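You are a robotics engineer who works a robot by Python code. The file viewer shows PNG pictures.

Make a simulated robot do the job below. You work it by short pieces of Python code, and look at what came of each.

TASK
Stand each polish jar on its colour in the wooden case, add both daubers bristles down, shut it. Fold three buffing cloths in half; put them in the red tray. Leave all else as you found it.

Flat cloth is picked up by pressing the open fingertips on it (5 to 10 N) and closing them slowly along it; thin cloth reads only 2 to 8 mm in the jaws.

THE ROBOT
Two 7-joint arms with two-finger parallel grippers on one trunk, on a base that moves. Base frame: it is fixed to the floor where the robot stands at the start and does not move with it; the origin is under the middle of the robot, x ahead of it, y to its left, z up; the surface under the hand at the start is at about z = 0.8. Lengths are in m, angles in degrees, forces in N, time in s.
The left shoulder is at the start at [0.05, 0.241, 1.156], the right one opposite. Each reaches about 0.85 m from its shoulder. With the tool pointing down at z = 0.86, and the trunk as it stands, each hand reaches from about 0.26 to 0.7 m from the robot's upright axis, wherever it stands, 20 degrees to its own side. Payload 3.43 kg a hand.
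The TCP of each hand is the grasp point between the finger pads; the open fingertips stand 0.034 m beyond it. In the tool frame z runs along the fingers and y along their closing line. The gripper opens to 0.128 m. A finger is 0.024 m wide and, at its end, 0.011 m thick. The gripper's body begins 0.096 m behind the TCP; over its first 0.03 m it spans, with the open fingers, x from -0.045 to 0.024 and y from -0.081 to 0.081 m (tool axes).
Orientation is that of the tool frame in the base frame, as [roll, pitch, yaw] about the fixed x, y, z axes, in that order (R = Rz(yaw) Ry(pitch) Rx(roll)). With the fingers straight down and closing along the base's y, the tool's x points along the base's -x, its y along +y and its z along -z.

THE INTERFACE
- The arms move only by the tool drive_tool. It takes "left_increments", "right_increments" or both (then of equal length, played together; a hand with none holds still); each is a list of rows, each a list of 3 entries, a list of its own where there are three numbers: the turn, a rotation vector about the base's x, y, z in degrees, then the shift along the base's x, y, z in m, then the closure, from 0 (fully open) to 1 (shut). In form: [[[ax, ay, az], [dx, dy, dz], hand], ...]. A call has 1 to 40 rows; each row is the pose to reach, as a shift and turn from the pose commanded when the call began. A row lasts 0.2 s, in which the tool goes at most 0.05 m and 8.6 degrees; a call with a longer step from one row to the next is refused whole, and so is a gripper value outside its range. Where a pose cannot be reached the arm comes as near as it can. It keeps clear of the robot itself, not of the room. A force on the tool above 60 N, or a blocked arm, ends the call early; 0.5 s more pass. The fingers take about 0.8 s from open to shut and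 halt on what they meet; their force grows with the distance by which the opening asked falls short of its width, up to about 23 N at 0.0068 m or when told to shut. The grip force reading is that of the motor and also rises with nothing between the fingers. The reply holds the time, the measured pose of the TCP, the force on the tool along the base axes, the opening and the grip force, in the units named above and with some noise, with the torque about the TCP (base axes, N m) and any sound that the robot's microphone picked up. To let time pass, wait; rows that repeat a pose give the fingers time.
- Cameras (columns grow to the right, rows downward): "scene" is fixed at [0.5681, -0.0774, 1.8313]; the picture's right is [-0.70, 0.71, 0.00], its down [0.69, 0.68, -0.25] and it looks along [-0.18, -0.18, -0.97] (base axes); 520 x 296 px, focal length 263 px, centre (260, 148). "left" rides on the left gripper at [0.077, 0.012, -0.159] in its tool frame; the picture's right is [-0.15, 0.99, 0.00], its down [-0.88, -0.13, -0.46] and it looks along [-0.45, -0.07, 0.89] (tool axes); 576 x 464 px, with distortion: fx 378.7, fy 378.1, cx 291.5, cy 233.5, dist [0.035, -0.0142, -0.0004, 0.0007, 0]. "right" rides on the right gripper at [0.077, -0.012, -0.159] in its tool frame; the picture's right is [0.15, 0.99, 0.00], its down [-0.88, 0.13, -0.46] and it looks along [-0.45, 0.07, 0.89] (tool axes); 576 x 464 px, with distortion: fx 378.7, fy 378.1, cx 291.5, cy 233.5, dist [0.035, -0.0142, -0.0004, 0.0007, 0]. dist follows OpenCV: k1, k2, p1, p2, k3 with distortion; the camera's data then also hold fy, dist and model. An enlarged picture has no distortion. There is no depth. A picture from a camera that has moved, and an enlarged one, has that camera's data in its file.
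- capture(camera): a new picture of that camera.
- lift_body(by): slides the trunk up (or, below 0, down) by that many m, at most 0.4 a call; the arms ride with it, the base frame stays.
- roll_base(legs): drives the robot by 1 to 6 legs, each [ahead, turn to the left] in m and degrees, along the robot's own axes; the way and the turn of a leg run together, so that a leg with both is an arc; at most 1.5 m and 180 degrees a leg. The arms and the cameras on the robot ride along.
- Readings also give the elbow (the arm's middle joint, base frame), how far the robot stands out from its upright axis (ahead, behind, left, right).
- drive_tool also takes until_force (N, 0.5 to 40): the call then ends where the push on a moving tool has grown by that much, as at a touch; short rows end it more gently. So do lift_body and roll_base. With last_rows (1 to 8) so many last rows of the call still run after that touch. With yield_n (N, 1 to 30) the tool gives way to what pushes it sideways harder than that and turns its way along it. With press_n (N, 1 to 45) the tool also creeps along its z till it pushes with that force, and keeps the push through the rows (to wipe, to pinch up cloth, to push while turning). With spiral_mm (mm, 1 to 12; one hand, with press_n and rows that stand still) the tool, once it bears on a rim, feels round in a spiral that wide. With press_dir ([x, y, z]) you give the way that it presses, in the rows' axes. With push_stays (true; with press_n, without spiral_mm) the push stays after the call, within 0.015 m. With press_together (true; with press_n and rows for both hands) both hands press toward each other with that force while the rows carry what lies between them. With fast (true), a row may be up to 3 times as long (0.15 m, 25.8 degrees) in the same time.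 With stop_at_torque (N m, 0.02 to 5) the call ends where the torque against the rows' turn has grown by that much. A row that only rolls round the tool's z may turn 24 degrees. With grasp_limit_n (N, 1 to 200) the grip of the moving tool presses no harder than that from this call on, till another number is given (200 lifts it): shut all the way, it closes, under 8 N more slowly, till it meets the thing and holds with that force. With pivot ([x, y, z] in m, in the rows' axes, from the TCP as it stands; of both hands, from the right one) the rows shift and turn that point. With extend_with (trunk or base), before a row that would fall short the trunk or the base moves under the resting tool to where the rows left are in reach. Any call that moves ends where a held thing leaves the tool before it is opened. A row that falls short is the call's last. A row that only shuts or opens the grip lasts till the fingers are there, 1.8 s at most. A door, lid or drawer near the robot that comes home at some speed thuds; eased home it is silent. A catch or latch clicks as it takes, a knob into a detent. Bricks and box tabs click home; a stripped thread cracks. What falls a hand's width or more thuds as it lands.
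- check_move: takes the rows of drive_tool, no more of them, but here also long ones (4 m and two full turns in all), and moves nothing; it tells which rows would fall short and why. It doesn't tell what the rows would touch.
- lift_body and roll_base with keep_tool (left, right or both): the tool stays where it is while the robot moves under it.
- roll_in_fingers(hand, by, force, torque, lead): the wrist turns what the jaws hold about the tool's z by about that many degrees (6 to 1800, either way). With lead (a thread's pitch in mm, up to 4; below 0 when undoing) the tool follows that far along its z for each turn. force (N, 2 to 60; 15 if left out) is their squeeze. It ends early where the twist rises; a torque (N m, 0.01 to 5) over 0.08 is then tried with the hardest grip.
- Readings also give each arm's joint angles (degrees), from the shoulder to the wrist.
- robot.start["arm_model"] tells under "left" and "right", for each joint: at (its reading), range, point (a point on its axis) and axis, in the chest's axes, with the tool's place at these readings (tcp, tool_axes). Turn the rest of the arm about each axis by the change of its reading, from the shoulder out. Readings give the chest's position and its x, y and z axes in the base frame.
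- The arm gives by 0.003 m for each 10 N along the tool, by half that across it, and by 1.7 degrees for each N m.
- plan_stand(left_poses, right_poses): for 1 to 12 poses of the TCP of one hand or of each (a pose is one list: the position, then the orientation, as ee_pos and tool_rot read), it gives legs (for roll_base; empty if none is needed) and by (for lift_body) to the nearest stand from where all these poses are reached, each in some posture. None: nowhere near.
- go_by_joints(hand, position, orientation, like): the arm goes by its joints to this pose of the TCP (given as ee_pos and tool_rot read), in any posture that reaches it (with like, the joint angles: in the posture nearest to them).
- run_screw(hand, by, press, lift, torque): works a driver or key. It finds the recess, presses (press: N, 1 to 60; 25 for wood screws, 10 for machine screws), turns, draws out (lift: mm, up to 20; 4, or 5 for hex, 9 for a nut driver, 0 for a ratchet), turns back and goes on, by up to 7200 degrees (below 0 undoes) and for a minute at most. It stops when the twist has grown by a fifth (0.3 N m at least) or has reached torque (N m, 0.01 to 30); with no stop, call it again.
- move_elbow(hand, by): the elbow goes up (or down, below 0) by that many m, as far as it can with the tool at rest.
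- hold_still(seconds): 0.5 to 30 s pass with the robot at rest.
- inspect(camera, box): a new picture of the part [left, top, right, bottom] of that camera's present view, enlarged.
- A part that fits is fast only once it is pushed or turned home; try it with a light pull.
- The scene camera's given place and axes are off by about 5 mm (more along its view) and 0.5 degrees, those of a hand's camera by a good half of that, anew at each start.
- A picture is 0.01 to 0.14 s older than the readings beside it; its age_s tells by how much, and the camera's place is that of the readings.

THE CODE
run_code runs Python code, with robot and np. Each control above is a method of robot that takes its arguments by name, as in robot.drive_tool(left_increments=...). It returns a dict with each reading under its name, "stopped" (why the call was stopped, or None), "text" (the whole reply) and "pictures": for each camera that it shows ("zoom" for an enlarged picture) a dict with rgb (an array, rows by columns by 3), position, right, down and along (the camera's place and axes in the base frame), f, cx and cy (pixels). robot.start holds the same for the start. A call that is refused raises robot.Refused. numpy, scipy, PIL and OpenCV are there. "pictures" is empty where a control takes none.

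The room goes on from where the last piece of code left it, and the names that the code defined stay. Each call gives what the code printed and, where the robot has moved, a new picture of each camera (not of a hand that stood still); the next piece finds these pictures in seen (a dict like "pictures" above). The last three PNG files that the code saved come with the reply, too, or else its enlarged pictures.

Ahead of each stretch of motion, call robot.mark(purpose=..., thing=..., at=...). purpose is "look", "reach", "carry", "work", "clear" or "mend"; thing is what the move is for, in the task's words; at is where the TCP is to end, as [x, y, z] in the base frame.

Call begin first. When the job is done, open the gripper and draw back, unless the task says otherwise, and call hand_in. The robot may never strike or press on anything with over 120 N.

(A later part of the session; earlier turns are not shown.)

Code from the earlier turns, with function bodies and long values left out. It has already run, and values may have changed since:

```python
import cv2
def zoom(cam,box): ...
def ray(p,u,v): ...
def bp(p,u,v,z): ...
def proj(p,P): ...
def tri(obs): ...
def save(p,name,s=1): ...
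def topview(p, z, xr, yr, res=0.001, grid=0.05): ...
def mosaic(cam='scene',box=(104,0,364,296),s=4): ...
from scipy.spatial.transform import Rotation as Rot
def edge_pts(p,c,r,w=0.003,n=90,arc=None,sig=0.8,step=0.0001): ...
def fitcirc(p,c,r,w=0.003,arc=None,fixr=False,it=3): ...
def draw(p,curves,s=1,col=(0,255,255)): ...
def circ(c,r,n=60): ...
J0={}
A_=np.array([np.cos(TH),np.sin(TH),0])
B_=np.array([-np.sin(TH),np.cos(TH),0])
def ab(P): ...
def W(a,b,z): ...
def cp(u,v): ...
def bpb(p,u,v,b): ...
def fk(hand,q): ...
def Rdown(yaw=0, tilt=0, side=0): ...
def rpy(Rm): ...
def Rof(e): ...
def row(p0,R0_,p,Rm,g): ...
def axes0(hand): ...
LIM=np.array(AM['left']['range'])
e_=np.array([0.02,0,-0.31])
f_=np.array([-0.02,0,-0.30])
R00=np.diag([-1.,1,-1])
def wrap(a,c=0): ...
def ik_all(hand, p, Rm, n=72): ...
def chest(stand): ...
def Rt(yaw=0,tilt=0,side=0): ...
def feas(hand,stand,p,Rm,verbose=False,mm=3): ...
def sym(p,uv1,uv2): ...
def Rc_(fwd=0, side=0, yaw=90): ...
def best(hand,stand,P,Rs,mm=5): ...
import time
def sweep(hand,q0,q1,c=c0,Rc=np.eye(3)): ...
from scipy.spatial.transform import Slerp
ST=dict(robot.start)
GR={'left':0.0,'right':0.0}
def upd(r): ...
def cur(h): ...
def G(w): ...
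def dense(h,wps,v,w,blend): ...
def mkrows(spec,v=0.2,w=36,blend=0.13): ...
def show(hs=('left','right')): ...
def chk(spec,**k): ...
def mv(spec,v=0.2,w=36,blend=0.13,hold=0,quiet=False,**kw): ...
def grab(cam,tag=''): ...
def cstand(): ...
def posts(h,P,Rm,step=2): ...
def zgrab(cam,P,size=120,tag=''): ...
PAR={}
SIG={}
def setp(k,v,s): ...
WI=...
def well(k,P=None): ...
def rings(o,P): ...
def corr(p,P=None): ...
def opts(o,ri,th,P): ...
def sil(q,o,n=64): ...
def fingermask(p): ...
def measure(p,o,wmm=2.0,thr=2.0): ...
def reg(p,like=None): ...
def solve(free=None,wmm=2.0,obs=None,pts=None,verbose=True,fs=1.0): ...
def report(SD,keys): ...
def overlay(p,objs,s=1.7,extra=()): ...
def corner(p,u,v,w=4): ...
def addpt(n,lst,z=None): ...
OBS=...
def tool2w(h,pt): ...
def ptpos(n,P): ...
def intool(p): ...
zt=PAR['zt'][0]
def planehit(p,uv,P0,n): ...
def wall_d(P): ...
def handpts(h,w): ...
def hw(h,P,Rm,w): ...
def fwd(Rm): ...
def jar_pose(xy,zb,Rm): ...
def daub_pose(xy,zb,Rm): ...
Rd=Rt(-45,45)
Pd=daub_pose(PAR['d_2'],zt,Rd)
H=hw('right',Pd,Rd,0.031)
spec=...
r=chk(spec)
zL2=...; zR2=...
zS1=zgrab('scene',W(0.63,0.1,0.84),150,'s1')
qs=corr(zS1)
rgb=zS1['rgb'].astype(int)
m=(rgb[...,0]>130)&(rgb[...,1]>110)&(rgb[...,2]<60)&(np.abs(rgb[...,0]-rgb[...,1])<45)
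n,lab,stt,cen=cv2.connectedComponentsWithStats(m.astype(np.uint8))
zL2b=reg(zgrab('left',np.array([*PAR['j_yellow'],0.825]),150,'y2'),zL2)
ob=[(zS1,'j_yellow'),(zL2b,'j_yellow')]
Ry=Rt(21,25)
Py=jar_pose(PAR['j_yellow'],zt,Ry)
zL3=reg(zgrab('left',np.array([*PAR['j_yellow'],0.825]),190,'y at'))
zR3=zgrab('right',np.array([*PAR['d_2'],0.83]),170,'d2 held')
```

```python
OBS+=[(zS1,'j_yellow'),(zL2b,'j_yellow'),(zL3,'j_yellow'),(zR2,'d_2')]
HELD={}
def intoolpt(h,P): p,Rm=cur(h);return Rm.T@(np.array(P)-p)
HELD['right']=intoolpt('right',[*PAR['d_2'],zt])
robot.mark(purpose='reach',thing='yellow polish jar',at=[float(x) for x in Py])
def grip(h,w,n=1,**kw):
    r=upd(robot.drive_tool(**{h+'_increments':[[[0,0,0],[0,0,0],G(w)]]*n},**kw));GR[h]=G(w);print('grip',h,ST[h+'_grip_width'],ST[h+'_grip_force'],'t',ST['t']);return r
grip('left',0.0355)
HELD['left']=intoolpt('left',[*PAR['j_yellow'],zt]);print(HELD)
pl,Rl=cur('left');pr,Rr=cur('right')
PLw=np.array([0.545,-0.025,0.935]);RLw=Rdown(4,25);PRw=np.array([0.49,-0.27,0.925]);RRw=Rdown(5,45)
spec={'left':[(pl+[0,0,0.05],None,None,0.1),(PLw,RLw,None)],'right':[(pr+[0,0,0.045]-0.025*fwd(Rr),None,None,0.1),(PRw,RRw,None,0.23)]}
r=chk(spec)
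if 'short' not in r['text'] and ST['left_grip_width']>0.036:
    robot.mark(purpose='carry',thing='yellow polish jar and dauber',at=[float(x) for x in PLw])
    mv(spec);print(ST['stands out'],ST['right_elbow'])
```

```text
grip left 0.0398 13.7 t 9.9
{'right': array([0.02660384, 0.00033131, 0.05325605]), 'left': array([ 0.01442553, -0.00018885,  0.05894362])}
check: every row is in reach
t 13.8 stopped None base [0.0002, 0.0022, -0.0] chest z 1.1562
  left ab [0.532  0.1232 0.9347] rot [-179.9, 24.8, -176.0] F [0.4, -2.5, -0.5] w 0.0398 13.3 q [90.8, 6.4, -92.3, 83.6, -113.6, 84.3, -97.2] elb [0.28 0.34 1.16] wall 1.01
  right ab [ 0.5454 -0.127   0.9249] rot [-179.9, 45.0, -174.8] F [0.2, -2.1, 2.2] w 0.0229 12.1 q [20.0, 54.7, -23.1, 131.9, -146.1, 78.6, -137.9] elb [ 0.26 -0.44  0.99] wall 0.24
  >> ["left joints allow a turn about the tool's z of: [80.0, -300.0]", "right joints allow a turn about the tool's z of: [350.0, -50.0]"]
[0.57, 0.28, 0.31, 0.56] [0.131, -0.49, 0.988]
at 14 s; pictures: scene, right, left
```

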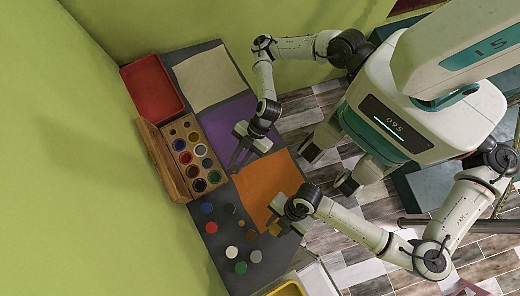

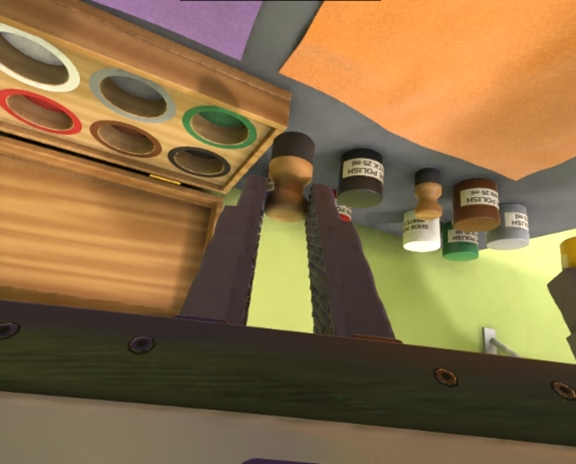

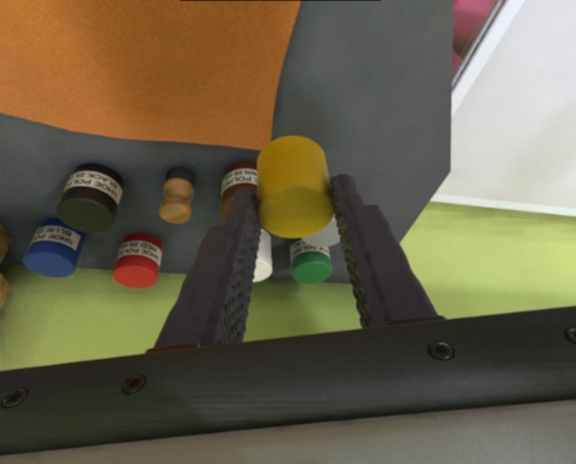

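```python
pR4=reg(grab('right','w'));pL4=reg(grab('left','w'))
def bpa(p,u,v,a): o,d=ray(p,u,v); return o+d*(a-o@A_)/(d@A_)
print('bracket foot',ab(bpa(corr(pR4),488,329,0.795)))
zR4=reg(zgrab('right',well('brown'),260,'wc'),pR4);zR4b=reg(zgrab('right',W(0.66,0.07,0.82),220,'wj'),pR4)
zL4=reg(zgrab('left',W(0.68,0.0,0.82),200,'wj'),pL4)
OBS+=[(zR4,'w_'+k) for k in('green','grey','white','black','brown','red')]+[(zR4b,o) for o in('j_black','d_1','j_brown','j_white')]+[(zL4,o) for o in('j_black','j_blue','j_red','d_1')]
for w in(2,1.2): SD=solve(wmm=w,verbose=w<2)
report(SD,['scene','left','right','zt','jar','daub','case','fing'])
c,Rc=cstand();p,Rm=cur('right');q,E,mg,d=ik_all('right',Rc.T@(p-c),Rc.T@Rm)
for i in np.where((mg>0)&(q[:,5]>0)&(q[:,1]<90)&(E[:,2]<0))[0]: print(q[i].round(0),(E[i]+[0,0,1.156]).round(3),round(0.593-0.215*E[i][0]+0.977*E[i][1],3))
save(overlay(zR4,['w_'+k for k in WI]),'a.png');save(zoom('right',[440,290,576,400]),'b.png')
```

```text
bracket foot [0.795      0.34104196 0.90848181]
M6/j_blue:57,0.14 M6/j_black:44,0.10 M6/j_red:66,0.15 M6/j_brown:57,0.17 M6/j_white:68,0.10 M6/j_grey:68,0.11 M6/j_green:56,0.20 M6/j_yellow0:68,0.12 M6/w_green:64,0.06 M6/w_grey:60,0.07 M6/w_white:64,0.09 M6/w_yellow:64,0.11 M6/w_d_front:64,0.12 M6/w_black:64,0.07 M6/w_brown:64,0.07 M6/w_red:64,0.05 M6/w_blue:64,0.09 M6/w_d_back:64,0.13 M6/d_1:66,0.17 M6/d_2:70,0.14 d2/d_2:70,0.13 y/j_yellow0:70,0.06 start/j_yellow0:70,0.11 start/j_brown:42,0.34 start/d_1:70,0.13 far/j_brown:65,0.20 far/j_grey:68,0.06 far/j_white:61,0.06 far/j_green:50,0.12 case/w_black:57,0.04 case/w_green:30,0.03 yellow view/j_black:43,0.30 s1/j_yellow:68,0.12 y2/j_yellow:62,0.04 y at/j_yellow:70,0.04 d2 at/d_2:66,0.16 wc/w_green:64,0.05 wc/w_grey:64,0.05 wc/w_white:38,0.05 wc/w_black:64,0.07 wc/w_brown:64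,0.01 wc/w_red:56,0.03 wj/j_black:60,0.14 wj/d_1:67,0.27 wj/j_brown:63,0.24 wj/j_white:58,0.10 wj/j_black:70,0.12 wj/j_blue:55,0.10 wj/j_red:70,0.12 wj/d_1:61,0.09
M0/c_o3:1.0 start/c_o3:0.5 yellow view/c_o3:0.8 far/c_o3:1.1 M0/c_o2:0.7 start/c_o2:0.4 M0/c_p3:1.5 start/c_p3:0.8 M0/c_o1:1.0 start/c_o1:0.9 M0/c_p4:0.5 start/c_p4:0.4 start/c_o4:0.4 start/c_o4:0.6 M0/c_g1:0.6 d2/c_g1:0.1 start/t_FL:0.7 start/t_FL:1.1 M0/t_BR:0.0 fing/('f', 1, -1, 0.0743):1.3 fing/('f', -1, -1, 0.0743):1.1 fing/('f', 1, 1, 0.0743):3.0 fing/('f', -1, 1, 0.0743):5.9 fing/('f', 1, -1, 0.128):0.6 fing/('f', -1, -1, 0.128):3.4 fing/('f', 1, 1, 0.128):3.1 fing/('f', -1, 1, 0.128):3.6
scene [-3.9075 -4.896   5.4689  0.3344  0.0256  0.0536] +- [1.3265 1.4405 0.7788 0.0717 0.0712 0.038 ]
left [-2.2411 -2.4189  0.6369  0.2075 -0.2072 -0.016 ] +- [0.2592 0.3498 0.5879 0.0515 0.0534 0.0465]
right [2.831  0.3242 0.6585 0.2657 0.1941 0.0768] +- [0.2906 0.3745 0.5164 0.0624 0.0658 0.0539]
zt [0.8017] +- [0.0005]
jar [0.0405 0.0198 0.0204] +- [0.0001 0.     0.    ]
daub [0.0444 0.0118 0.0122] +- [0.0001 0.0001 0.    ]
case [ 0.5807 -0.3146 -0.2742  0.8249  0.061   0.064   0.0278  0.0135] +- [0.0004 0.0003 0.0007 0.0005 0.0001 0.0001 0.     0.    ]
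fing [0.0117 0.0008 0.0337] +- [0.0002 0.0002 0.0006]
[  80.   73.  -93.  132. -143.   60. -111.] [ 0.159 -0.532  1.135] 0.04
[  65.   72.  -77.  132. -143.   63. -115.] [ 0.153 -0.531  1.112] 0.041
[  51.   71.  -62.  132. -143.   66. -119.] [ 0.148 -0.528  1.089] 0.045
[  41.   68.  -50.  132. -143.   69. -123.] [ 0.144 -0.524  1.067] 0.051
[  33.   65.  -40.  132. -144.   71. -127.] [ 0.14  -0.517  1.044] 0.058
[  27.   61.  -33.  132. -144.   74. -131.] [ 0.136 -0.508  1.023] 0.067
[  22.   58.  -27.  132. -145.   77. -135.] [ 0.133 -0.498  1.002] 0.078
[  19.   53.  -22.  132. -146.   79. -139.] [ 0.13  -0.486  0.982] 0.09
[  17.   49.  -18.  132. -148.   82. -143.] [ 0.128 -0.472  0.963] 0.104
[  15.   45.  -14.  132. -149.   84. -147.] [ 0.126 -0.457  0.945] 0.12
[  13.   40.  -11.  132. -151.   87. -151.] [ 0.125 -0.44   0.929] 0.137
[  13.   36.   -8.  132. -152.   89. -155.] [ 0.124 -0.421  0.914] 0.155
[  12.   32.   -6.  132. -154.   91. -159.] [ 0.124 -0.402  0.901] 0.174
[  11.   27.   -3.  132. -156.   93. -163.] [ 0.124 -0.381  0.889] 0.194
[  11.   23.   -1.  132. -158.   95. -168.] [ 0.126 -0.36   0.879] 0.214
[  11.   18.    1.  132. -161.   96. -172.] [ 0.127 -0.338  0.871] 0.235
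at 14 s; pictures: a.png, b.png
```

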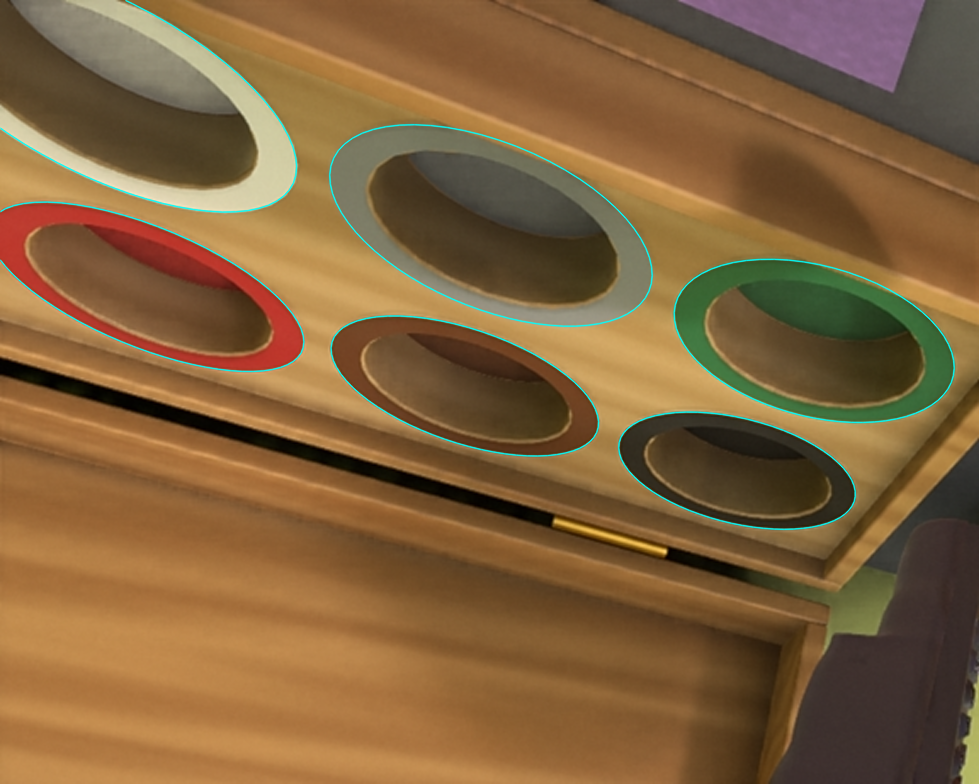

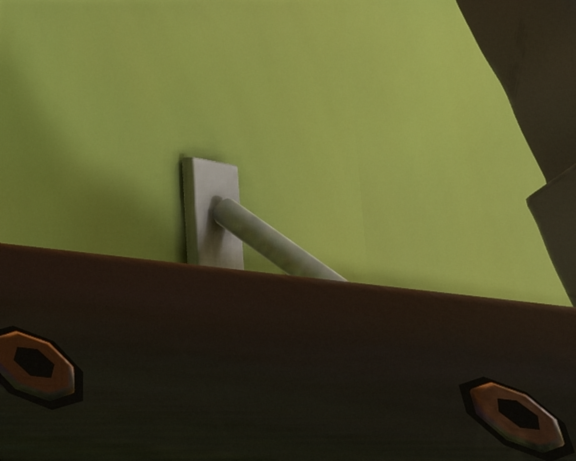

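```python
zb_=zoom('right',[440,290,576,400]);zb_=dict(zb_,cam='right');qb_=corr(zb_)
f0=bpa(qb_,226,209,0.79);print(ab(f0),ab(bpb(qb_,322,276,f0@B_)))
def fkj(hand,q):
    s=1 if hand=='left' else -1
    ax=np.array([[0,-1,0],[s,0,0],[0,0,s],[0,-1,0],[0,0,s],[0,-1,0],[0,0,s]],float)
    off=np.array([[0.05,0.2412*s,0],[0,0,0],[0,0,0],e_,f_,[0,0,0],[0,0,0]])
    Rm=np.eye(3);p=np.zeros(3);P=[];Ax=[]
    for i in range(7):
        p=p+Rm@off[i];P.append(p);Ax.append(Rm@ax[i]);Rm=Rm@cv2.Rodrigues(ax[i]*np.radians(q[i]))[0]
    t=p+Rm@np.array([0,0,-0.236]);P=np.array(P);Ax=np.array(Ax)
    return t,Rm@R00,P,np.vstack([np.cross(Ax,t-P).T,Ax.T])
def simq(hand,q,poses,c,Rc,wts=np.ones(7)):
    q=np.array(q,float);out=[]
    for (Pw,Rw) in poses:
        p=Rc.T@(Pw-c);Rm=Rc.T@Rw
        for it in range(25):
            t,Rq,P,Jm=fkj(hand,q);e=np.concatenate([p-t,cv2.Rodrigues(Rm@Rq.T)[0].ravel()])
            if np.abs(e).max()<2e-4: break
            k=min(1,0.02/max(np.linalg.norm(e[:3]),1e-9),0.08/max(np.linalg.norm(e[3:]),1e-9))
            w_=wts.copy()
            for _ in range(2):
                dq=np.degrees(w_*(Jm.T@np.linalg.solve((Jm*w_)@Jm.T+1e-5*np.eye(6),e*k)))
                bad=((q+dq>LIM[:,1]-2)&(dq>0))|((q+dq<LIM[:,0]+2)&(dq<0))
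                if not bad.any(): break
                w_[bad]=1e-4
            q=np.clip(q+dq,LIM[:,0],LIM[:,1])
        t,Rq,P,Jm=fkj(hand,q)
        out.append((q.copy(),Rc@P[3]+c,Rc@P[4]+c,np.linalg.norm(p-t)))
    return out
def interp(wps,n=8):
    out=[]
    for a,b in zip(wps[:-1],wps[1:]):
        sl=Slerp([0,1],Rot.from_matrix([a[1],b[1]]))
        for s in np.linspace(0,1,n+1)[1:]: out.append((a[0]+(b[0]-a[0])*s,sl(s).as_matrix()))
    return out
c,Rc=cstand()
o=simq('right',[-17.4,62.7,29.6,74.2,-146.0,55.5,-138.0],interp([(pr,Rr),(pr+[0,0,0.045]-0.025*fwd(Rr),Rr),(PRw,RRw)]),c,Rc)
print(o[-1][0].round(1),ST['right_joint angles'])
o=simq('left',[84.0,14.5,-96.4,82.2,-119.4,75.3,-101.1],interp([(pl,Rl),(pl+[0,0,0.05],Rl),(PLw,RLw)]),c,Rc)
print(o[-1][0].round(1),ST['left_joint angles'])
o=simq('left',robot.start['left_joint angles'],interp([(np.array(robot.start['left_ee_pos']),Rdown()),(W(0.4618,0.1819,0.9319),Rt(0,25)),(W(0.4887,0.177,0.8613),Rt(0,25)),(pl,Rl)]),c,Rc)
print(o[7][0].round(1),[91.7, 28.4, -93.8, 109.5, -112.7, 76.6, -111.3]);print(o[-1][0].round(1),[84.0,14.5,-96.4,82.2,-119.4,75.3,-101.1])
```

```text
[0.79       0.34211814 0.92238834] [0.75554404 0.34211814 0.94435583]
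[  19.9   54.9  -23.2  132.1 -146.1   78.5 -137.5] [20.0, 54.7, -23.1, 131.9, -146.1, 78.6, -137.9]
[  90.7    6.5  -92.1   83.9 -114.    84.6  -97. ] [90.8, 6.4, -92.3, 83.6, -113.6, 84.3, -97.2]
[  92.    28.2  -94.2  109.6 -112.7   76.6 -110.9] [91.7, 28.4, -93.8, 109.5, -112.7, 76.6, -111.3]
[  84.3   14.7  -96.9   82.4 -119.1   74.9 -100.9] [84.0, 14.5, -96.4, 82.2, -119.4, 75.3, -101.1]
at 14 s; pictures: 125_zoom.png
```

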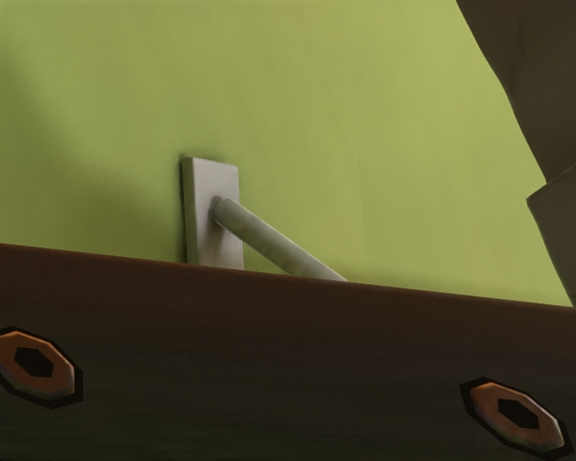

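```python
zt=PAR['zt'][0];ZW=zt+0.0063
def boxd(P,lo,hi):
    Q=np.stack([P@A_,P@B_,P[:,2]],-1);return np.linalg.norm(np.maximum(np.maximum(np.array(lo)-Q,Q-np.array(hi)),0),axis=1)
def caps(c,Rc,hand,E,Wr):
    S=c+Rc@np.array([0.05,0.2412*(1 if hand=='left' else -1),0]);s=np.linspace(0,1,9)[:,None]
    return np.vstack([S+(E-S)*s,E+(Wr-E)*s]),np.concatenate([np.full(9,0.06),np.linspace(0.06,0.045,8),[0.06]])
def clear(hand,q,poses,c,Rc,w=0.05,lid=True):
    o=simq(hand,q,poses,c,Rc);m=dict(shelf=9,lid=9,back=9,side=9,table=9,lim=99,err=0)
    for (qq,E,Wr,e),(P,Rm) in zip(o,poses):
        C,r_=caps(c,Rc,hand,E,Wr);H=hw(hand,P,Rm,w);X=np.vstack([C,H]);rr=np.concatenate([r_,np.zeros(len(H))])
        m['shelf']=min(m['shelf'],(boxd(X,[0.545,0.228,1.0],[0.8,0.9,1.14])-rr).min())
        if lid: m['lid']=min(m['lid'],(boxd(X,[0.75,-0.428,0.83],[0.79,-0.104,0.982])-rr).min())
        m['back']=min(m['back'],(0.793-X@A_-rr).min());m['side']=min(m['side'],(wall_d(X)+0.006-rr).min())
        m['table']=min(m['table'],(boxd(C,[0.335,-0.8,0.7],[0.8,0.28,zt])-r_).min())
        m['lim']=min(m['lim'],np.minimum(qq-LIM[:,0],LIM[:,1]-qq).min());m['err']=max(m['err'],e)
    return o,{k:round(float(v),3) for k,v in m.items()}
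def swivel_to(hand,P,Rm,c,Rc,q0,z):
    q,E,mg,d=ik_all(hand,Rc.T@(P-c),Rc.T@Rm,720);ok=(mg>0)&(q[:,5]>0)&(q[:,1]<90)&(np.abs(q-q0).max(1)<100)
    i=np.argmin(np.abs(E[:,2]+c[2]-z)+10*~ok+0.0002*np.abs(q-q0).sum(1));return q[i]
def cyl_clear(H,objs):
    m=9
    for (x,y,z1,r_) in objs:
        d=np.hypot(np.maximum(np.hypot(H[:,0]-x,H[:,1]-y)-r_,0),np.maximum(H[:,2]-z1,0));m=min(m,d.min())
    return m
def fingpts(w):
    return np.array([[x,s*(w/2+t*k),z] for s in(-1,1) for x in np.linspace(-0.012,0.012,7) for k in(0,1) for z,t in((0.034,0.0115),(0.028,0.012),(0.021,0.013),(0.014,0.019),(0.005,0.02),(-0.01,0.021))])
PLAN=[('blue',-10,30,-12),('red',0,30,-10),('black',0,30,0),('brown',25,35,0),('white',25,45,-5),('grey',25,45,0),('green',25,45,0)]
UP=np.array([0,0,1.])
def jar_seq(st,ez=None):
    c,Rc=chest(st);q=np.array(ST['left_joint angles'])
    P0=c+Rc@(cur('left')[0]-cstand()[0]);R0_=Rc@cur('left')[1]
    if ez: q=swivel_to('left',P0,R0_,c,Rc,q,ez)
    Rm=Rt(-15,25);Pp=jar_pose(well('yellow'),ZW,Rm)
    o,m=clear('left',q,interp([(P0,R0_),(Pp+0.03*UP,Rm),(Pp,Rm)],4),c,Rc);q=o[-1][0];print('yellow',m,q.round(0))
    left=[k for k,*_ in PLAN]
    for k,y,t,yp in PLAN:
        Rk=Rt(y,t);Pk=jar_pose(PAR['j_'+k],zt,Rk);R2=Rt(yp,t);P2=jar_pose(well(k),ZW,R2);left.remove(k)
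        objs=[(*PAR['j_'+j],zt+0.041,0.0205) for j in left]+[(*PAR['d_1'],zt+0.045,0.012)]
        cc=cyl_clear(Pk+fingpts(0.053)@Rk.T,objs)
        o,m=clear('left',q,interp([(Pp,Rm),(Pp+0.045*UP,Rm),(Pk+0.05*UP,Rk),(Pk,Rk),(Pk+0.065*UP,Rk),(P2+0.06*UP,R2),(P2,R2)],5),c,Rc)
        q=o[-1][0];Pp,Rm=P2,R2;print(k,m,'nb %.3f'%cc,o[14][0].round(0),ab(o[14][1]).round(2))
    return q,Pp,Rm
for ez in(None,1.05):
    print('---',ez);jar_seq((0.13,-0.07,-28),ez)
```

```text
--- None
yellow {'shelf': 0.141, 'lid': 0.084, 'back': 0.127, 'side': 0.335, 'table': 0.22, 'lim': 29.99, 'err': 0.0} [  85.    8.  -97.   80. -119.   81.  -91.]
blue {'shelf': -0.06, 'lid': 0.013, 'back': 0.051, 'side': 0.353, 'table': 0.202, 'lim': 24.574, 'err': 0.0} nb 0.009 [  85.   58. -102.  117. -131.   73.  -93.] [0.56 0.26 1.14]
red {'shelf': -0.058, 'lid': 0.011, 'back': 0.044, 'side': 0.365, 'table': 0.202, 'lim': 22.807, 'err': 0.0} nb 0.041 [  85.   67. -103.  119. -131.   74.  -90.] [0.54 0.3  1.14]
black {'shelf': -0.06, 'lid': 0.023, 'back': 0.066, 'side': 0.421, 'table': 0.202, 'lim': 8.062, 'err': 0.0} nb 0.009 [  85.   62. -105.  133. -135.   84.  -74.] [0.55 0.28 1.14]
brown {'shelf': -0.05, 'lid': 0.029, 'back': 0.072, 'side': 0.46, 'table': 0.19, 'lim': 0.0, 'err': 0.007} nb 0.000 [  83.   74. -110.  141. -142.   95.  -54.] [0.51 0.33 1.14]
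white {'shelf': -0.056, 'lid': 0.022, 'back': 0.056, 'side': 0.394, 'table': 0.159, 'lim': 9.695, 'err': 0.0} nb 0.001 [  84.   72. -114.  129. -151.   91.  -58.] [0.52 0.32 1.14]
grey {'shelf': -0.057, 'lid': 0.09, 'back': 0.123, 'side': 0.394, 'table': 0.159, 'lim': 0.0, 'err': 0.026} nb 0.029 [ 108.   84. -147.  143. -161.   91.  -54.] [0.47 0.37 1.15]
green {'shelf': -0.026, 'lid': 0.065, 'back': 0.059, 'side': 0.442, 'table': 0.159, 'lim': 2.699, 'err': 0.0} nb 0.082 [ 111.   83. -144.  132. -155.   82.  -61.] [0.48 0.37 1.16]
--- 1.05
yellow {'shelf': 0.152, 'lid': 0.084, 'back': 0.127, 'side': 0.335, 'table': 0.159, 'lim': 12.386, 'err': 0.0} [  63.    5.  -66.   80. -146.   98. -106.]
blue {'shelf': -0.06, 'lid': 0.013, 'back': 0.051, 'side': 0.353, 'table': 0.16, 'lim': 9.999, 'err': 0.0} nb 0.009 [  45.   53.  -54.  117. -142.   89. -110.] [0.53 0.26 1.02]
red {'shelf': -0.06, 'lid': 0.011, 'back': 0.044, 'side': 0.365, 'table': 0.154, 'lim': 9.97, 'err': 0.0} nb 0.041 [  41.   62.  -51.  119. -140.   88. -105.] [0.51 0.3  1.04]
black {'shelf': -0.059, 'lid': 0.023, 'back': 0.066, 'side': 0.421, 'table': 0.143, 'lim': 3.634, 'err': 0.0} nb 0.009 [  39.   58.  -54.  133. -145.  100.  -92.] [0.51 0.29 1.02]
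brown {'shelf': -0.06, 'lid': 0.029, 'back': 0.072, 'side': 0.46, 'table': 0.146, 'lim': 0.0, 'err': 0.007} nb 0.000 [  38.   74.  -62.  141. -147.  103.  -64.] [0.49 0.34 1.08]
white {'shelf': -0.06, 'lid': 0.022, 'back': 0.056, 'side': 0.394, 'table': 0.159, 'lim': 2.375, 'err': 0.0} nb 0.001 [  57.   73.  -84.  129. -155.   95.  -65.] [0.51 0.33 1.1 ]
grey {'shelf': -0.06, 'lid': 0.09, 'back': 0.123, 'side': 0.394, 'table': 0.159, 'lim': 0.0, 'err': 0.026} nb 0.029 [  98.   85. -137.  143. -162.   91.  -55.] [0.47 0.37 1.15]
green {'shelf': -0.029, 'lid': 0.065, 'back': 0.059, 'side': 0.442, 'table': 0.159, 'lim': 4.923, 'err': 0.0} nb 0.082 [ 103.   84. -135.  132. -155.   83.  -62.] [0.47 0.37 1.15]
at 14 s; pictures: none, as the robot has not moved
```

```python
def jar_seq(st,ez=None,PLAN=PLAN,verbose=True,yy=-40):
    c,Rc=chest(st);q=np.array(ST['left_joint angles'])
    P0=c+Rc@(cur('left')[0]-cstand()[0]);R0_=Rc@cur('left')[1]
    if ez: q=swivel_to('left',P0,R0_,c,Rc,q,ez)
    Rm=Rt(yy,25);Pp=jar_pose(well('yellow'),ZW,Rm)
    o,m=clear('left',q,interp([(P0,R0_),(Pp+0.03*UP,Rm),(Pp,Rm)],3),c,Rc);q=o[-1][0];ms=[m]
    if verbose: print('yellow',m,q.round(0))
    left=[k for k,*_ in PLAN]
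    for k,y,t,yp in PLAN:
        Rk=Rt(y,t);Pk=jar_pose(PAR['j_'+k],zt,Rk);R2=Rt(yp,t);P2=jar_pose(well(k),ZW,R2);left.remove(k)
        objs=[(*PAR['j_'+j],zt+0.041,0.0205) for j in left]+[(*PAR['d_1'],zt+0.045,0.012)]
        cc=cyl_clear(Pk+fingpts(0.053)@Rk.T,objs)
        o,m=clear('left',q,interp([(Pp,Rm),(Pp+0.045*UP,Rm),(Pk+0.05*UP,Rk),(Pk,Rk),(Pk+0.065*UP,Rk),(P2+0.06*UP,R2),(P2,R2)],3),c,Rc)
        q=o[-1][0];Pp,Rm=P2,R2;ms.append(m)
        if verbose: print(k,m,'nb %.3f'%cc,o[8][0].round(0),ab(o[8][1]).round(2),'q4 at well %.0f'%q[3])
    return ms
PLAN=[('blue',-15,45,-30),('red',-10,45,-25),('black',-20,45,-10),('brown',-20,45,-15),('grey',20,45,-15),('green',35,45,-5),('white',0,45,-25)]
t0=time.time()
for h in(-25,-35,-45):
  for s in(0.0,0.04,0.08):
    for ez in(None,1.04):
        st=(s*np.cos(np.radians(h)),s*np.sin(np.radians(h)),h);ms=jar_seq(st,ez,PLAN,False)
        print(h,s,ez,'shelf',[m['shelf'] for m in ms],'lim',min(m['lim'] for m in ms),'err',max(m['err'] for m in ms))
print(time.time()-t0)
```

```text
-25 0.0 None shelf [0.136, 0.023, 0.014, 0.033, 0.003, 0.0, 0.008, 0.016] lim 5.647 err 0.006
-25 0.0 1.04 shelf [0.162, 0.024, 0.014, 0.034, 0.003, 0.0, 0.008, 0.016] lim 5.342 err 0.006
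-25 0.04 None shelf [0.126, -0.004, -0.004, -0.003, -0.001, -0.005, -0.004, -0.005] lim 4.33 err 0.0
-25 0.04 1.04 shelf [0.15, 0.022, 0.015, 0.03, 0.003, 0.0, 0.005, 0.013] lim 2.021 err 0.0
-25 0.08 None shelf [0.122, -0.036, -0.033, -0.036, -0.024, 0.0, -0.021, 0.0] lim 0.0 err 0.002
-25 0.08 1.04 shelf [0.144, -0.002, -0.002, -0.003, 0.001, 0.0, -0.016, -0.001] lim 0.0 err 0.177
-35 0.0 None shelf [0.153, 0.001, 0.002, 0.003, 0.003, 0.0, 0.001, 0.001] lim 4.312 err 0.0
-35 0.0 1.04 shelf [0.174, 0.023, 0.016, 0.033, 0.003, 0.0, 0.007, 0.018] lim 2.687 err 0.0
-35 0.04 None shelf [0.134, -0.026, -0.021, -0.023, -0.008, 0.0, -0.01, 0.01] lim 2.851 err 0.0
-35 0.04 1.04 shelf [0.152, 0.003, 0.004, 0.009, -0.004, -0.011, -0.007, -0.008] lim 2.395 err 0.0
-35 0.08 None shelf [0.12, -0.045, -0.044, -0.036, -0.01, -0.002, -0.014, -0.002] lim 0.0 err 0.005
-35 0.08 1.04 shelf [0.135, -0.021, -0.015, -0.01, -0.01, -0.002, -0.015, -0.002] lim 0.0 err 0.005
-45 0.0 None shelf [0.136, -0.018, -0.012, -0.014, -0.006, -0.013, -0.011, -0.008] lim 4.546 err 0.0
-45 0.0 1.04 shelf [0.153, 0.004, 0.005, 0.012, -0.009, -0.017, -0.017, -0.015] lim 2.569 err 0.0
-45 0.04 None shelf [0.124, -0.035, -0.027, -0.017, -0.005, -0.009, -0.012, -0.014] lim 0.0 err 0.0
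-45 0.04 1.04 shelf [0.139, -0.017, -0.011, -0.008, -0.01, -0.034, -0.032, -0.03] lim 0.802 err 0.0
-45 0.08 None shelf [0.122, -0.044, -0.039, -0.027, -0.018, -0.047, -0.043, -0.038] lim 0.0 err 0.011
-45 0.08 1.04 shelf [0.132, -0.036, -0.026, -0.019, -0.018, -0.047, -0.043, -0.038] lim 0.0 err 0.011
6.2763671875
at 14 s; pictures: none, as the robot has not moved
```

```python
def caps(c,Rc,hand,E,Wr):
    S=c+Rc@np.array([0.05,0.2412*(1 if hand=='left' else -1),0]);s=np.linspace(0,1,9)[:,None]
    return np.vstack([S+(E-S)*s,E+(Wr-E)*s]),np.concatenate([np.full(9,0.062),[0.062,0.055,0.048,0.044,0.04,0.038,0.038,0.042,0.048]])
_hp=handpts
def handpts(h,w):
    P=_hp(h,w);n=len(P)-36;P[n:,:2]*=0.8;return P
def evaljar(st,q,Pp,Rm,k,y,t,yp,left):
    c,Rc=chest(st);Rk=Rt(y,t);Pk=jar_pose(PAR['j_'+k],zt,Rk);R2=Rt(yp,t);P2=jar_pose(well(k),ZW,R2)
    objs=[(*PAR['j_'+j],zt+0.041,0.0205) for j in left]+[(*PAR['d_1'],zt+0.045,0.012)]
    cc=cyl_clear(Pk+fingpts(0.053)@Rk.T,objs)
    o,m=clear('left',q,interp([(Pp,Rm),(Pp+0.045*UP,Rm),(Pk+0.05*UP,Rk),(Pk,Rk),(Pk+0.065*UP,Rk),(P2+0.06*UP,R2),(P2,R2)],2),c,Rc)
    m['nb']=round(cc,3);m['q4']=round(o[-1][0][3]);return o[-1][0],P2,R2,m
ORDER=[('blue',-30),('red',-25),('black',-10),('brown',-15),('grey',-15),('white',-25),('green',-5)]
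for s in(0.0,0.025):
  for ez in(1.03,):
    h=-28;st=(s*np.cos(np.radians(h)),s*np.sin(np.radians(h)),h);c,Rc=chest(st);q=np.array(ST['left_joint angles'])
    P0=c+Rc@(cur('left')[0]-cstand()[0]);R0_=Rc@cur('left')[1];q=swivel_to('left',P0,R0_,c,Rc,q,ez)
    Rm=Rt(-40,25);Pp=jar_pose(well('yellow'),ZW,Rm)
    o,m=clear('left',q,interp([(P0,R0_),(Pp+0.03*UP,Rm),(Pp,Rm)],3),c,Rc);print(s,ez,q.round(0),m,o[-1][0].round(0));q=o[-1][0]
    left=[k for k,_ in ORDER]
    for k,yp in ORDER:
        left.remove(k);cand=[]
        for y in range(-30,65,10):
            for t in(45,52):
                q2,P2,R2,m=evaljar(st,q,Pp,Rm,k,y,t,yp,left)
                cand.append((min(m['shelf'],0.06)+3*min(m['nb']-0.008,0)+0.005*min(m['lim']-5,0)-5*m['err']-0.0001*abs(y-yp)-0.0005*(t-45),y,t,q2,P2,R2,m))
        b=max(cand,key=lambda x:x[0]);_,y,t,q,Pp,Rm,m=b;print('  ',k,y,t,m)
```

```text
0.0 1.03 [  64.   -1.  -58.   84. -147.  106. -116.] {'shelf': 0.172, 'lid': 0.072, 'back': 0.115, 'side': 0.372, 'table': 0.179, 'lim': 11.075, 'err': 0.0} [  75.  -10.  -55.   24. -138.   67. -161.]
   blue 30 45 {'shelf': 0.079, 'lid': 0.014, 'back': 0.042, 'side': 0.376, 'table': 0.17, 'lim': 2.203, 'err': 0.0, 'nb': np.float64(0.012), 'q4': 39}
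   red 50 45 {'shelf': 0.084, 'lid': 0.005, 'back': 0.022, 'side': 0.391, 'table': 0.171, 'lim': 2.49, 'err': 0.0, 'nb': np.float64(0.022), 'q4': 59}
   black -30 45 {'shelf': 0.038, 'lid': 0.017, 'back': 0.06, 'side': 0.443, 'table': 0.167, 'lim': 6.621, 'err': 0.0, 'nb': np.float64(0.006), 'q4': 81}
   brown 0 45 {'shelf': 0.038, 'lid': 0.022, 'back': 0.065, 'side': 0.488, 'table': 0.17, 'lim': 5.046, 'err': 0.0, 'nb': np.float64(0.004), 'q4': 70}
   grey 40 45 {'shelf': 0.034, 'lid': 0.022, 'back': 0.065, 'side': 0.475, 'table': 0.159, 'lim': 2.248, 'err': 0.0, 'nb': np.float64(0.021), 'q4': 84}
   white 40 45 {'shelf': 0.03, 'lid': 0.053, 'back': 0.049, 'side': 0.43, 'table': 0.164, 'lim': 5.522, 'err': 0.0, 'nb': np.float64(0.007), 'q4': 75}
   green 40 52 {'shelf': 0.032, 'lid': 0.061, 'back': 0.053, 'side': 0.43, 'table': 0.147, 'lim': 2.1, 'err': 0.0, 'nb': np.float64(0.09), 'q4': 93}
0.025 1.03 [  64.   -1.  -58.   84. -147.  106. -116.] {'shelf': 0.167, 'lid': 0.072, 'back': 0.115, 'side': 0.368, 'table': 0.175, 'lim': 18.047, 'err': 0.0} [  70.   -3.  -57.   43. -140.   74. -153.]
   blue 40 45 {'shelf': 0.09, 'lid': 0.012, 'back': 0.038, 'side': 0.376, 'table': 0.169, 'lim': 2.119, 'err': 0.0, 'nb': np.float64(0.014), 'q4': 52}
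   red 50 45 {'shelf': 0.059, 'lid': 0.005, 'back': 0.022, 'side': 0.391, 'table': 0.169, 'lim': 2.74, 'err': 0.0, 'nb': np.float64(0.022), 'q4': 68}
   black -30 45 {'shelf': 0.019, 'lid': 0.017, 'back': 0.06, 'side': 0.443, 'table': 0.164, 'lim': 6.027, 'err': 0.0, 'nb': np.float64(0.006), 'q4': 88}
   brown 0 45 {'shelf': 0.026, 'lid': 0.022, 'back': 0.065, 'side': 0.488, 'table': 0.166, 'lim': 3.483, 'err': 0.0, 'nb': np.float64(0.004), 'q4': 78}
   grey 30 45 {'shelf': 0.015, 'lid': 0.022, 'back': 0.065, 'side': 0.475, 'table': 0.155, 'lim': 3.608, 'err': 0.0, 'nb': np.float64(0.027), 'q4': 91}
   white 40 45 {'shelf': 0.017, 'lid': 0.053, 'back': 0.049, 'side': 0.43, 'table': 0.161, 'lim': 4.356, 'err': 0.0, 'nb': np.float64(0.007), 'q4': 82}
   green 40 52 {'shelf': 0.022, 'lid': 0.061, 'back': 0.053, 'side': 0.43, 'table': 0.147, 'lim': 2.046, 'err': 0.0, 'nb': np.float64(0.09), 'q4': 99}
at 14 s; pictures: none, as the robot has not moved
```

```python
robot.mark(purpose='carry',thing='yellow polish jar',at=[float(x) for x in jar_pose(well('yellow'),ZW,Rt(-38,25))])
r=upd(robot.move_elbow(hand='left',by=-0.12));show(('left',))
r=upd(robot.roll_base(legs=[[0.0,-45.7]]));show();print(r['text'][-400:])
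pL5=reg(grab('left','J'));pR5=reg(grab('right','J'))
save(overlay(pL5,['w_'+k for k in WI]),'a.png');save(overlay(pR5,['w_'+k for k in WI]),'b.png')
```

```text
t 15.0 stopped None base [0.0002, 0.0022, -0.0] chest z 1.1565
  left ab [0.5318 0.1232 0.9354] rot [179.7, 25.1, -176.2] F [0.6, -4.3, -2.6] w 0.0398 14.0 q [66.6, 0.6, -61.6, 83.7, -143.8, 104.7, -113.2] elb [0.26 0.31 1.04] wall 0.98
t 17.6 stopped None base [0.0014, 0.0008, -45.3] chest z 1.1564
  left ab [ 0.4606 -0.2919  0.9349] rot [179.8, 25.1, 138.3] F [-2.2, -2.0, -1.6] w 0.0398 13.8 q [66.7, 0.8, -61.8, 83.9, -143.6, 104.5, -112.9] elb [0.41 0.03 1.04] wall 0.73
  right ab [ 0.2926 -0.4777  0.9244] rot [-179.9, 45.0, 139.7] F [1.2, 0.2, 0.5] w 0.0229 12.0 q [19.9, 54.7, -23.2, 131.8, -146.2, 78.4, -137.8] elb [-0.13 -0.49  0.99] wall 0.11
idth: 0.0229
right_grip_force: 12.0
right_joint angles: [19.9, 54.7, -23.2, 131.8, -146.2, 78.4, -137.8]
right_elbow: [-0.257, -0.436, 0.988]
trunk travel left (down, up): [-0.328, 0.073]
robot x, y, heading: [0.0014, 0.0008, -45.3]
stands out: [0.57, 0.28, 0.3, 0.56]
chest position: [0.0003, 0.0001, 1.1564]
chest axes: [[0.7019, -0.7123, -0.0001], [0.7123, 0.7019, -0.0002], [0.0003, 0.0001, 1.0]]
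at 18 s; pictures: scene, right, left, a.png, b.png
```

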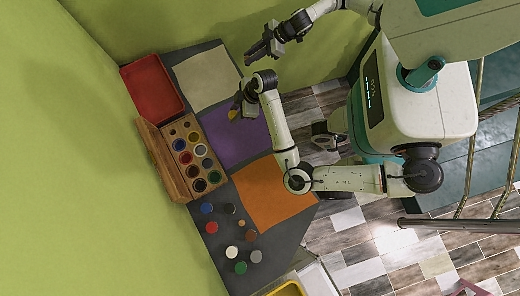

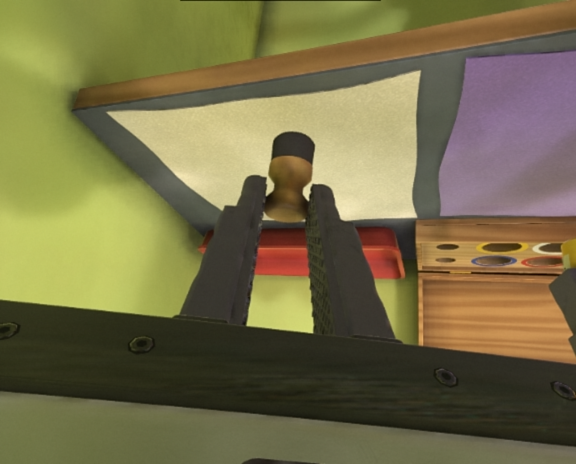

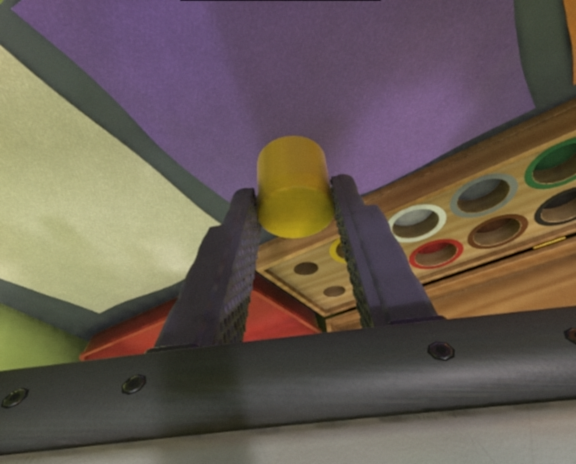

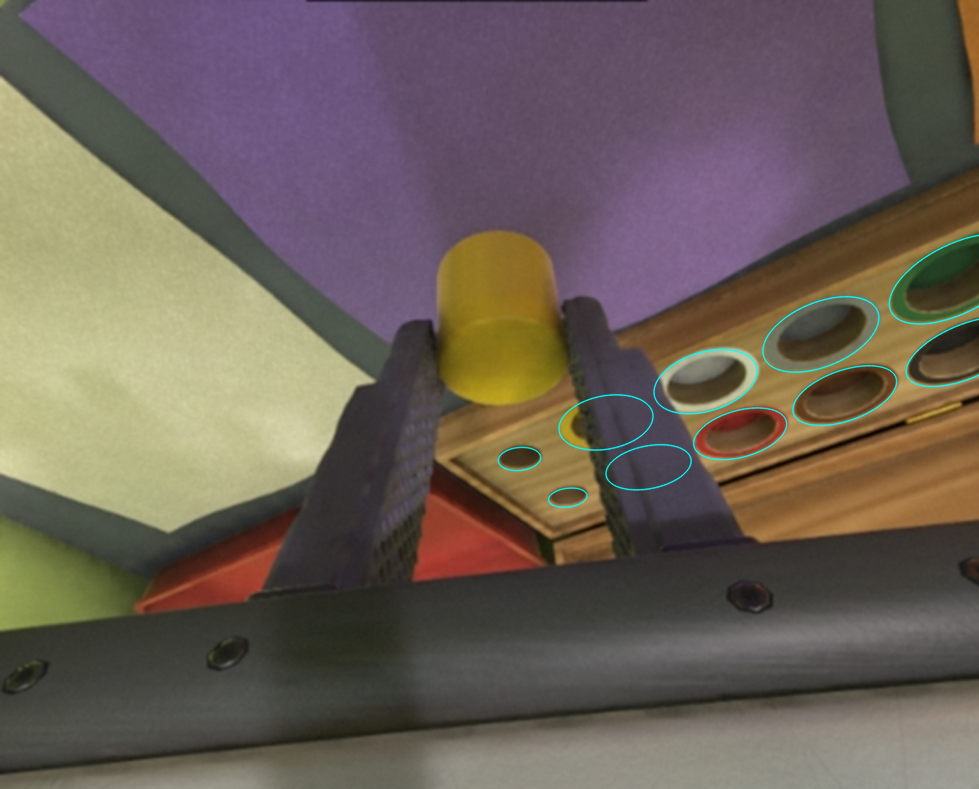

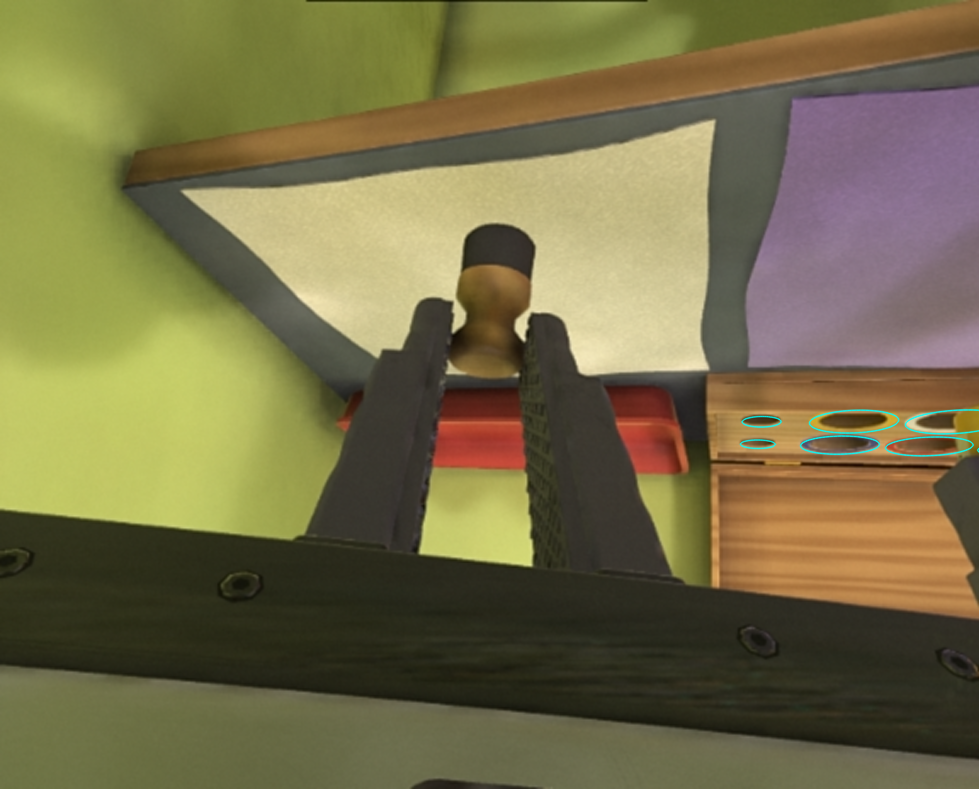

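```python
_rings=rings
def rings(o,P):
    if o.startswith('h'):
        c,rg=_rings('j_blue' if o=='hj' else 'd_1',P);rg=rg.copy();rg[:,0]+=P['hz'][0]-P['zt'][0];return P[o],rg
    return _rings(o,P)
def held_w(h): p,Rm=cur(h);return p+Rm@HELD[h]
def tcp_for(h,P,Rm): return np.array(P)-Rm@HELD[h]
def pre(h,wps,w=0.05,lid=True):
    c,Rc=cstand();L=[cur(h)]
    for x in wps: L.append((L[-1][0] if x[0] is None else x[0],L[-1][1] if x[1] is None else x[1]))
    o,m=clear(h,ST[h+'_joint angles'],interp(L,5),c,Rc,w,lid);print('sim',h,m,o[-1][0].round(0),'elb',ab(o[-1][1]).round(2));return m
def align(h,k,wells,kind='hj',size=330,name='a.png'):
    z=reg(zgrab(h,well(k),size,'al'));Pb=held_w(h)
    setp(kind,Pb[:2],0.003);setp('hz',Pb[2],1e-5)
    SIG[z['vid']]=(np.zeros(6),np.array([0.001]*3+[np.radians(0.1)]*3))
    ob=[(z,'w_'+x) for x in wells]+[(z,kind)]
    for w in(2.5,1.2): solve(free=[z['vid'],kind],obs=ob,pts=[],wmm=w,verbose=w<2)
    off=ab([*(PAR[kind]-well(k)[:2]),0])[:2]
    print('view shift mm',(PAR[z['vid']][:3]*1000).round(2),np.degrees(PAR[z['vid']][3:]).round(2),'held-well a,b mm',(off*1000).round(2),'told',(ab(Pb-well(k))*1000).round(2))
    save(overlay(z,['w_'+x for x in wells]+[kind],1.5),name)
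    d=np.array([*(PAR[kind]-well(k)[:2]),0]);PAR.pop(kind);PAR.pop('hz');return d
HELD['left'][1]=0
Rm=Rt(-37,25);Pp=tcp_for('left',well('yellow')+[0,0,0.012],Rm)
wps=[(Pp+[0,0,0.025]-0.015*A_,Rm,None,0.18),(Pp,Rm,None,0.08)]
m=pre('left',wps+[(Pp-[0,0,0.029],Rm)]);r=chk({'left':wps+[(Pp-[0,0,0.029],Rm,None)]})
if 'short' not in r['text']:
    mv({'left':wps});d=align('left','yellow',['white','red','d_front','d_back','grey'])
```

```text
sim left {'shelf': 0.171, 'lid': 0.073, 'back': 0.116, 'side': 0.36, 'table': 0.185, 'lim': 15.35, 'err': 0.0} [  74.   -6.  -59.   31. -137.   69. -154.] elb [ 0.4  -0.01  1.08]
check: every row is in reach
t 19.5 stopped None base [0.0014, 0.0008, -45.3] chest z 1.1564
  left ab [ 0.6344 -0.3221  0.8965] rot [179.8, 25.1, 127.3] F [-3.6, -0.6, -1.8] w 0.0398 13.5 q [78.4, -4.1, -66.4, 33.4, -128.7, 71.1, -151.2] elb [ 0.41 -0.    1.1 ] wall 0.70
  >> ["left joints allow a turn about the tool's z of: [20.0, -330.0]"]
al/w_white:64,0.10 al/w_red:38,0.08 al/w_d_front:42,0.08 al/w_d_back:42,0.16 al/w_grey:8,0.06 al/hj:65,0.08
view shift mm [-0.69  0.21  0.31] [-0.19  0.01 -0.05] held-well a,b mm [ 0.01 -0.89] told [-0.07 -0.53 12.13]
at 20 s; pictures: scene, left, a.png
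```

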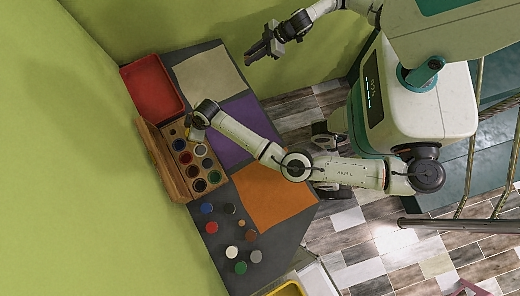

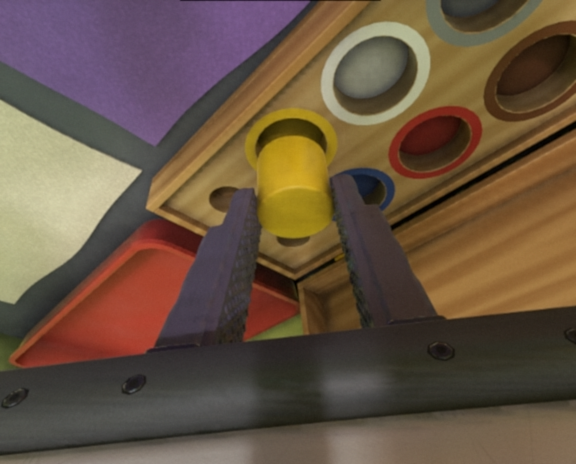

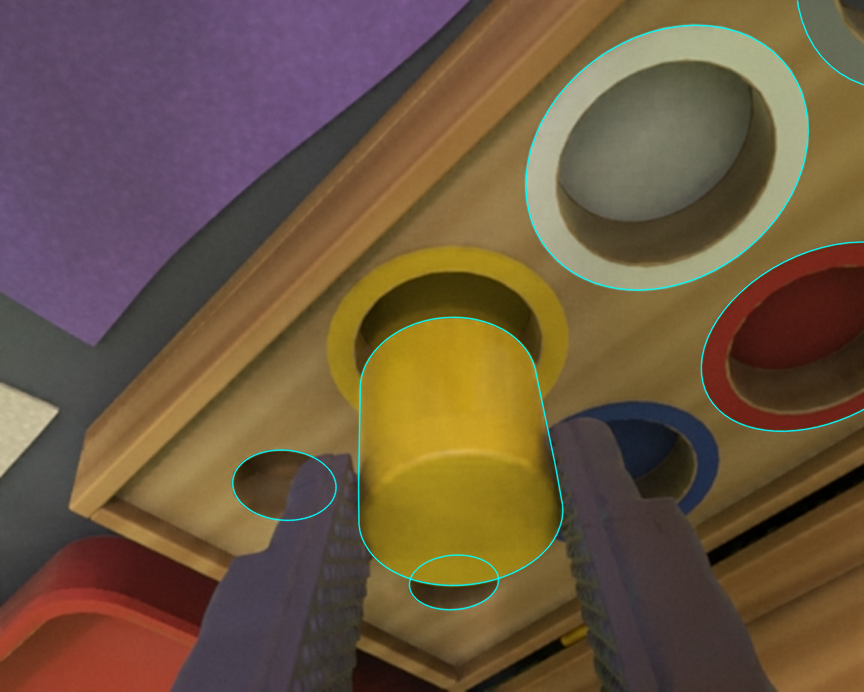

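```python
def insert(h,d,depth_z,uf=6):
    p,Rm=cur(h);dz=depth_z-held_w(h)[2];n=max(3,int(np.ceil(-dz/0.005)))
    rows=[[[0,0,0],[float(-d[0]),float(-d[1]),float(dz*(i+1)/n)],GR[h]] for i in range(n)]
    r=upd(robot.drive_tool(**{h+'_increments':rows},until_force=uf))
    print('insert: stopped',r['stopped'],'bottom above floor mm %.1f'%((held_w(h)[2]-ZW)*1000),'F',ST[h+'_wrist_force'],'w',ST[h+'_grip_width'],'t',ST['t'])
    return (held_w(h)[2]-ZW)
e=insert('left',d,ZW-0.0003)
if e<0.003:
    robot.mark(purpose='clear',thing='yellow polish jar',at=[float(x) for x in cur('left')[0]+[0,0,0.045]])
    grip('left',0.047);show(('left',))
```

```text
insert: stopped stopped in row 6 (left hand): the force on the tool changed by as much as was asked; the commanded pose now lies on the row's line, as far along as the tool got bottom above floor mm 1.8 F [0.2, -3.5, 0.2] w 0.0398 t 21.5
grip left 0.0468 0.0 t 22.3
t 22.3 stopped None base [0.0014, 0.0008, -45.3] chest z 1.1564
  left ab [ 0.6347 -0.3211  0.8692] rot [179.8, 25.1, 127.4] F [0.3, -3.6, -0.2] w 0.0468 0.0 q [76.3, -4.6, -67.4, 31.5, -129.0, 67.9, -151.5] elb [ 0.4  -0.    1.09] wall 0.70
at 22 s; pictures: scene, left
```

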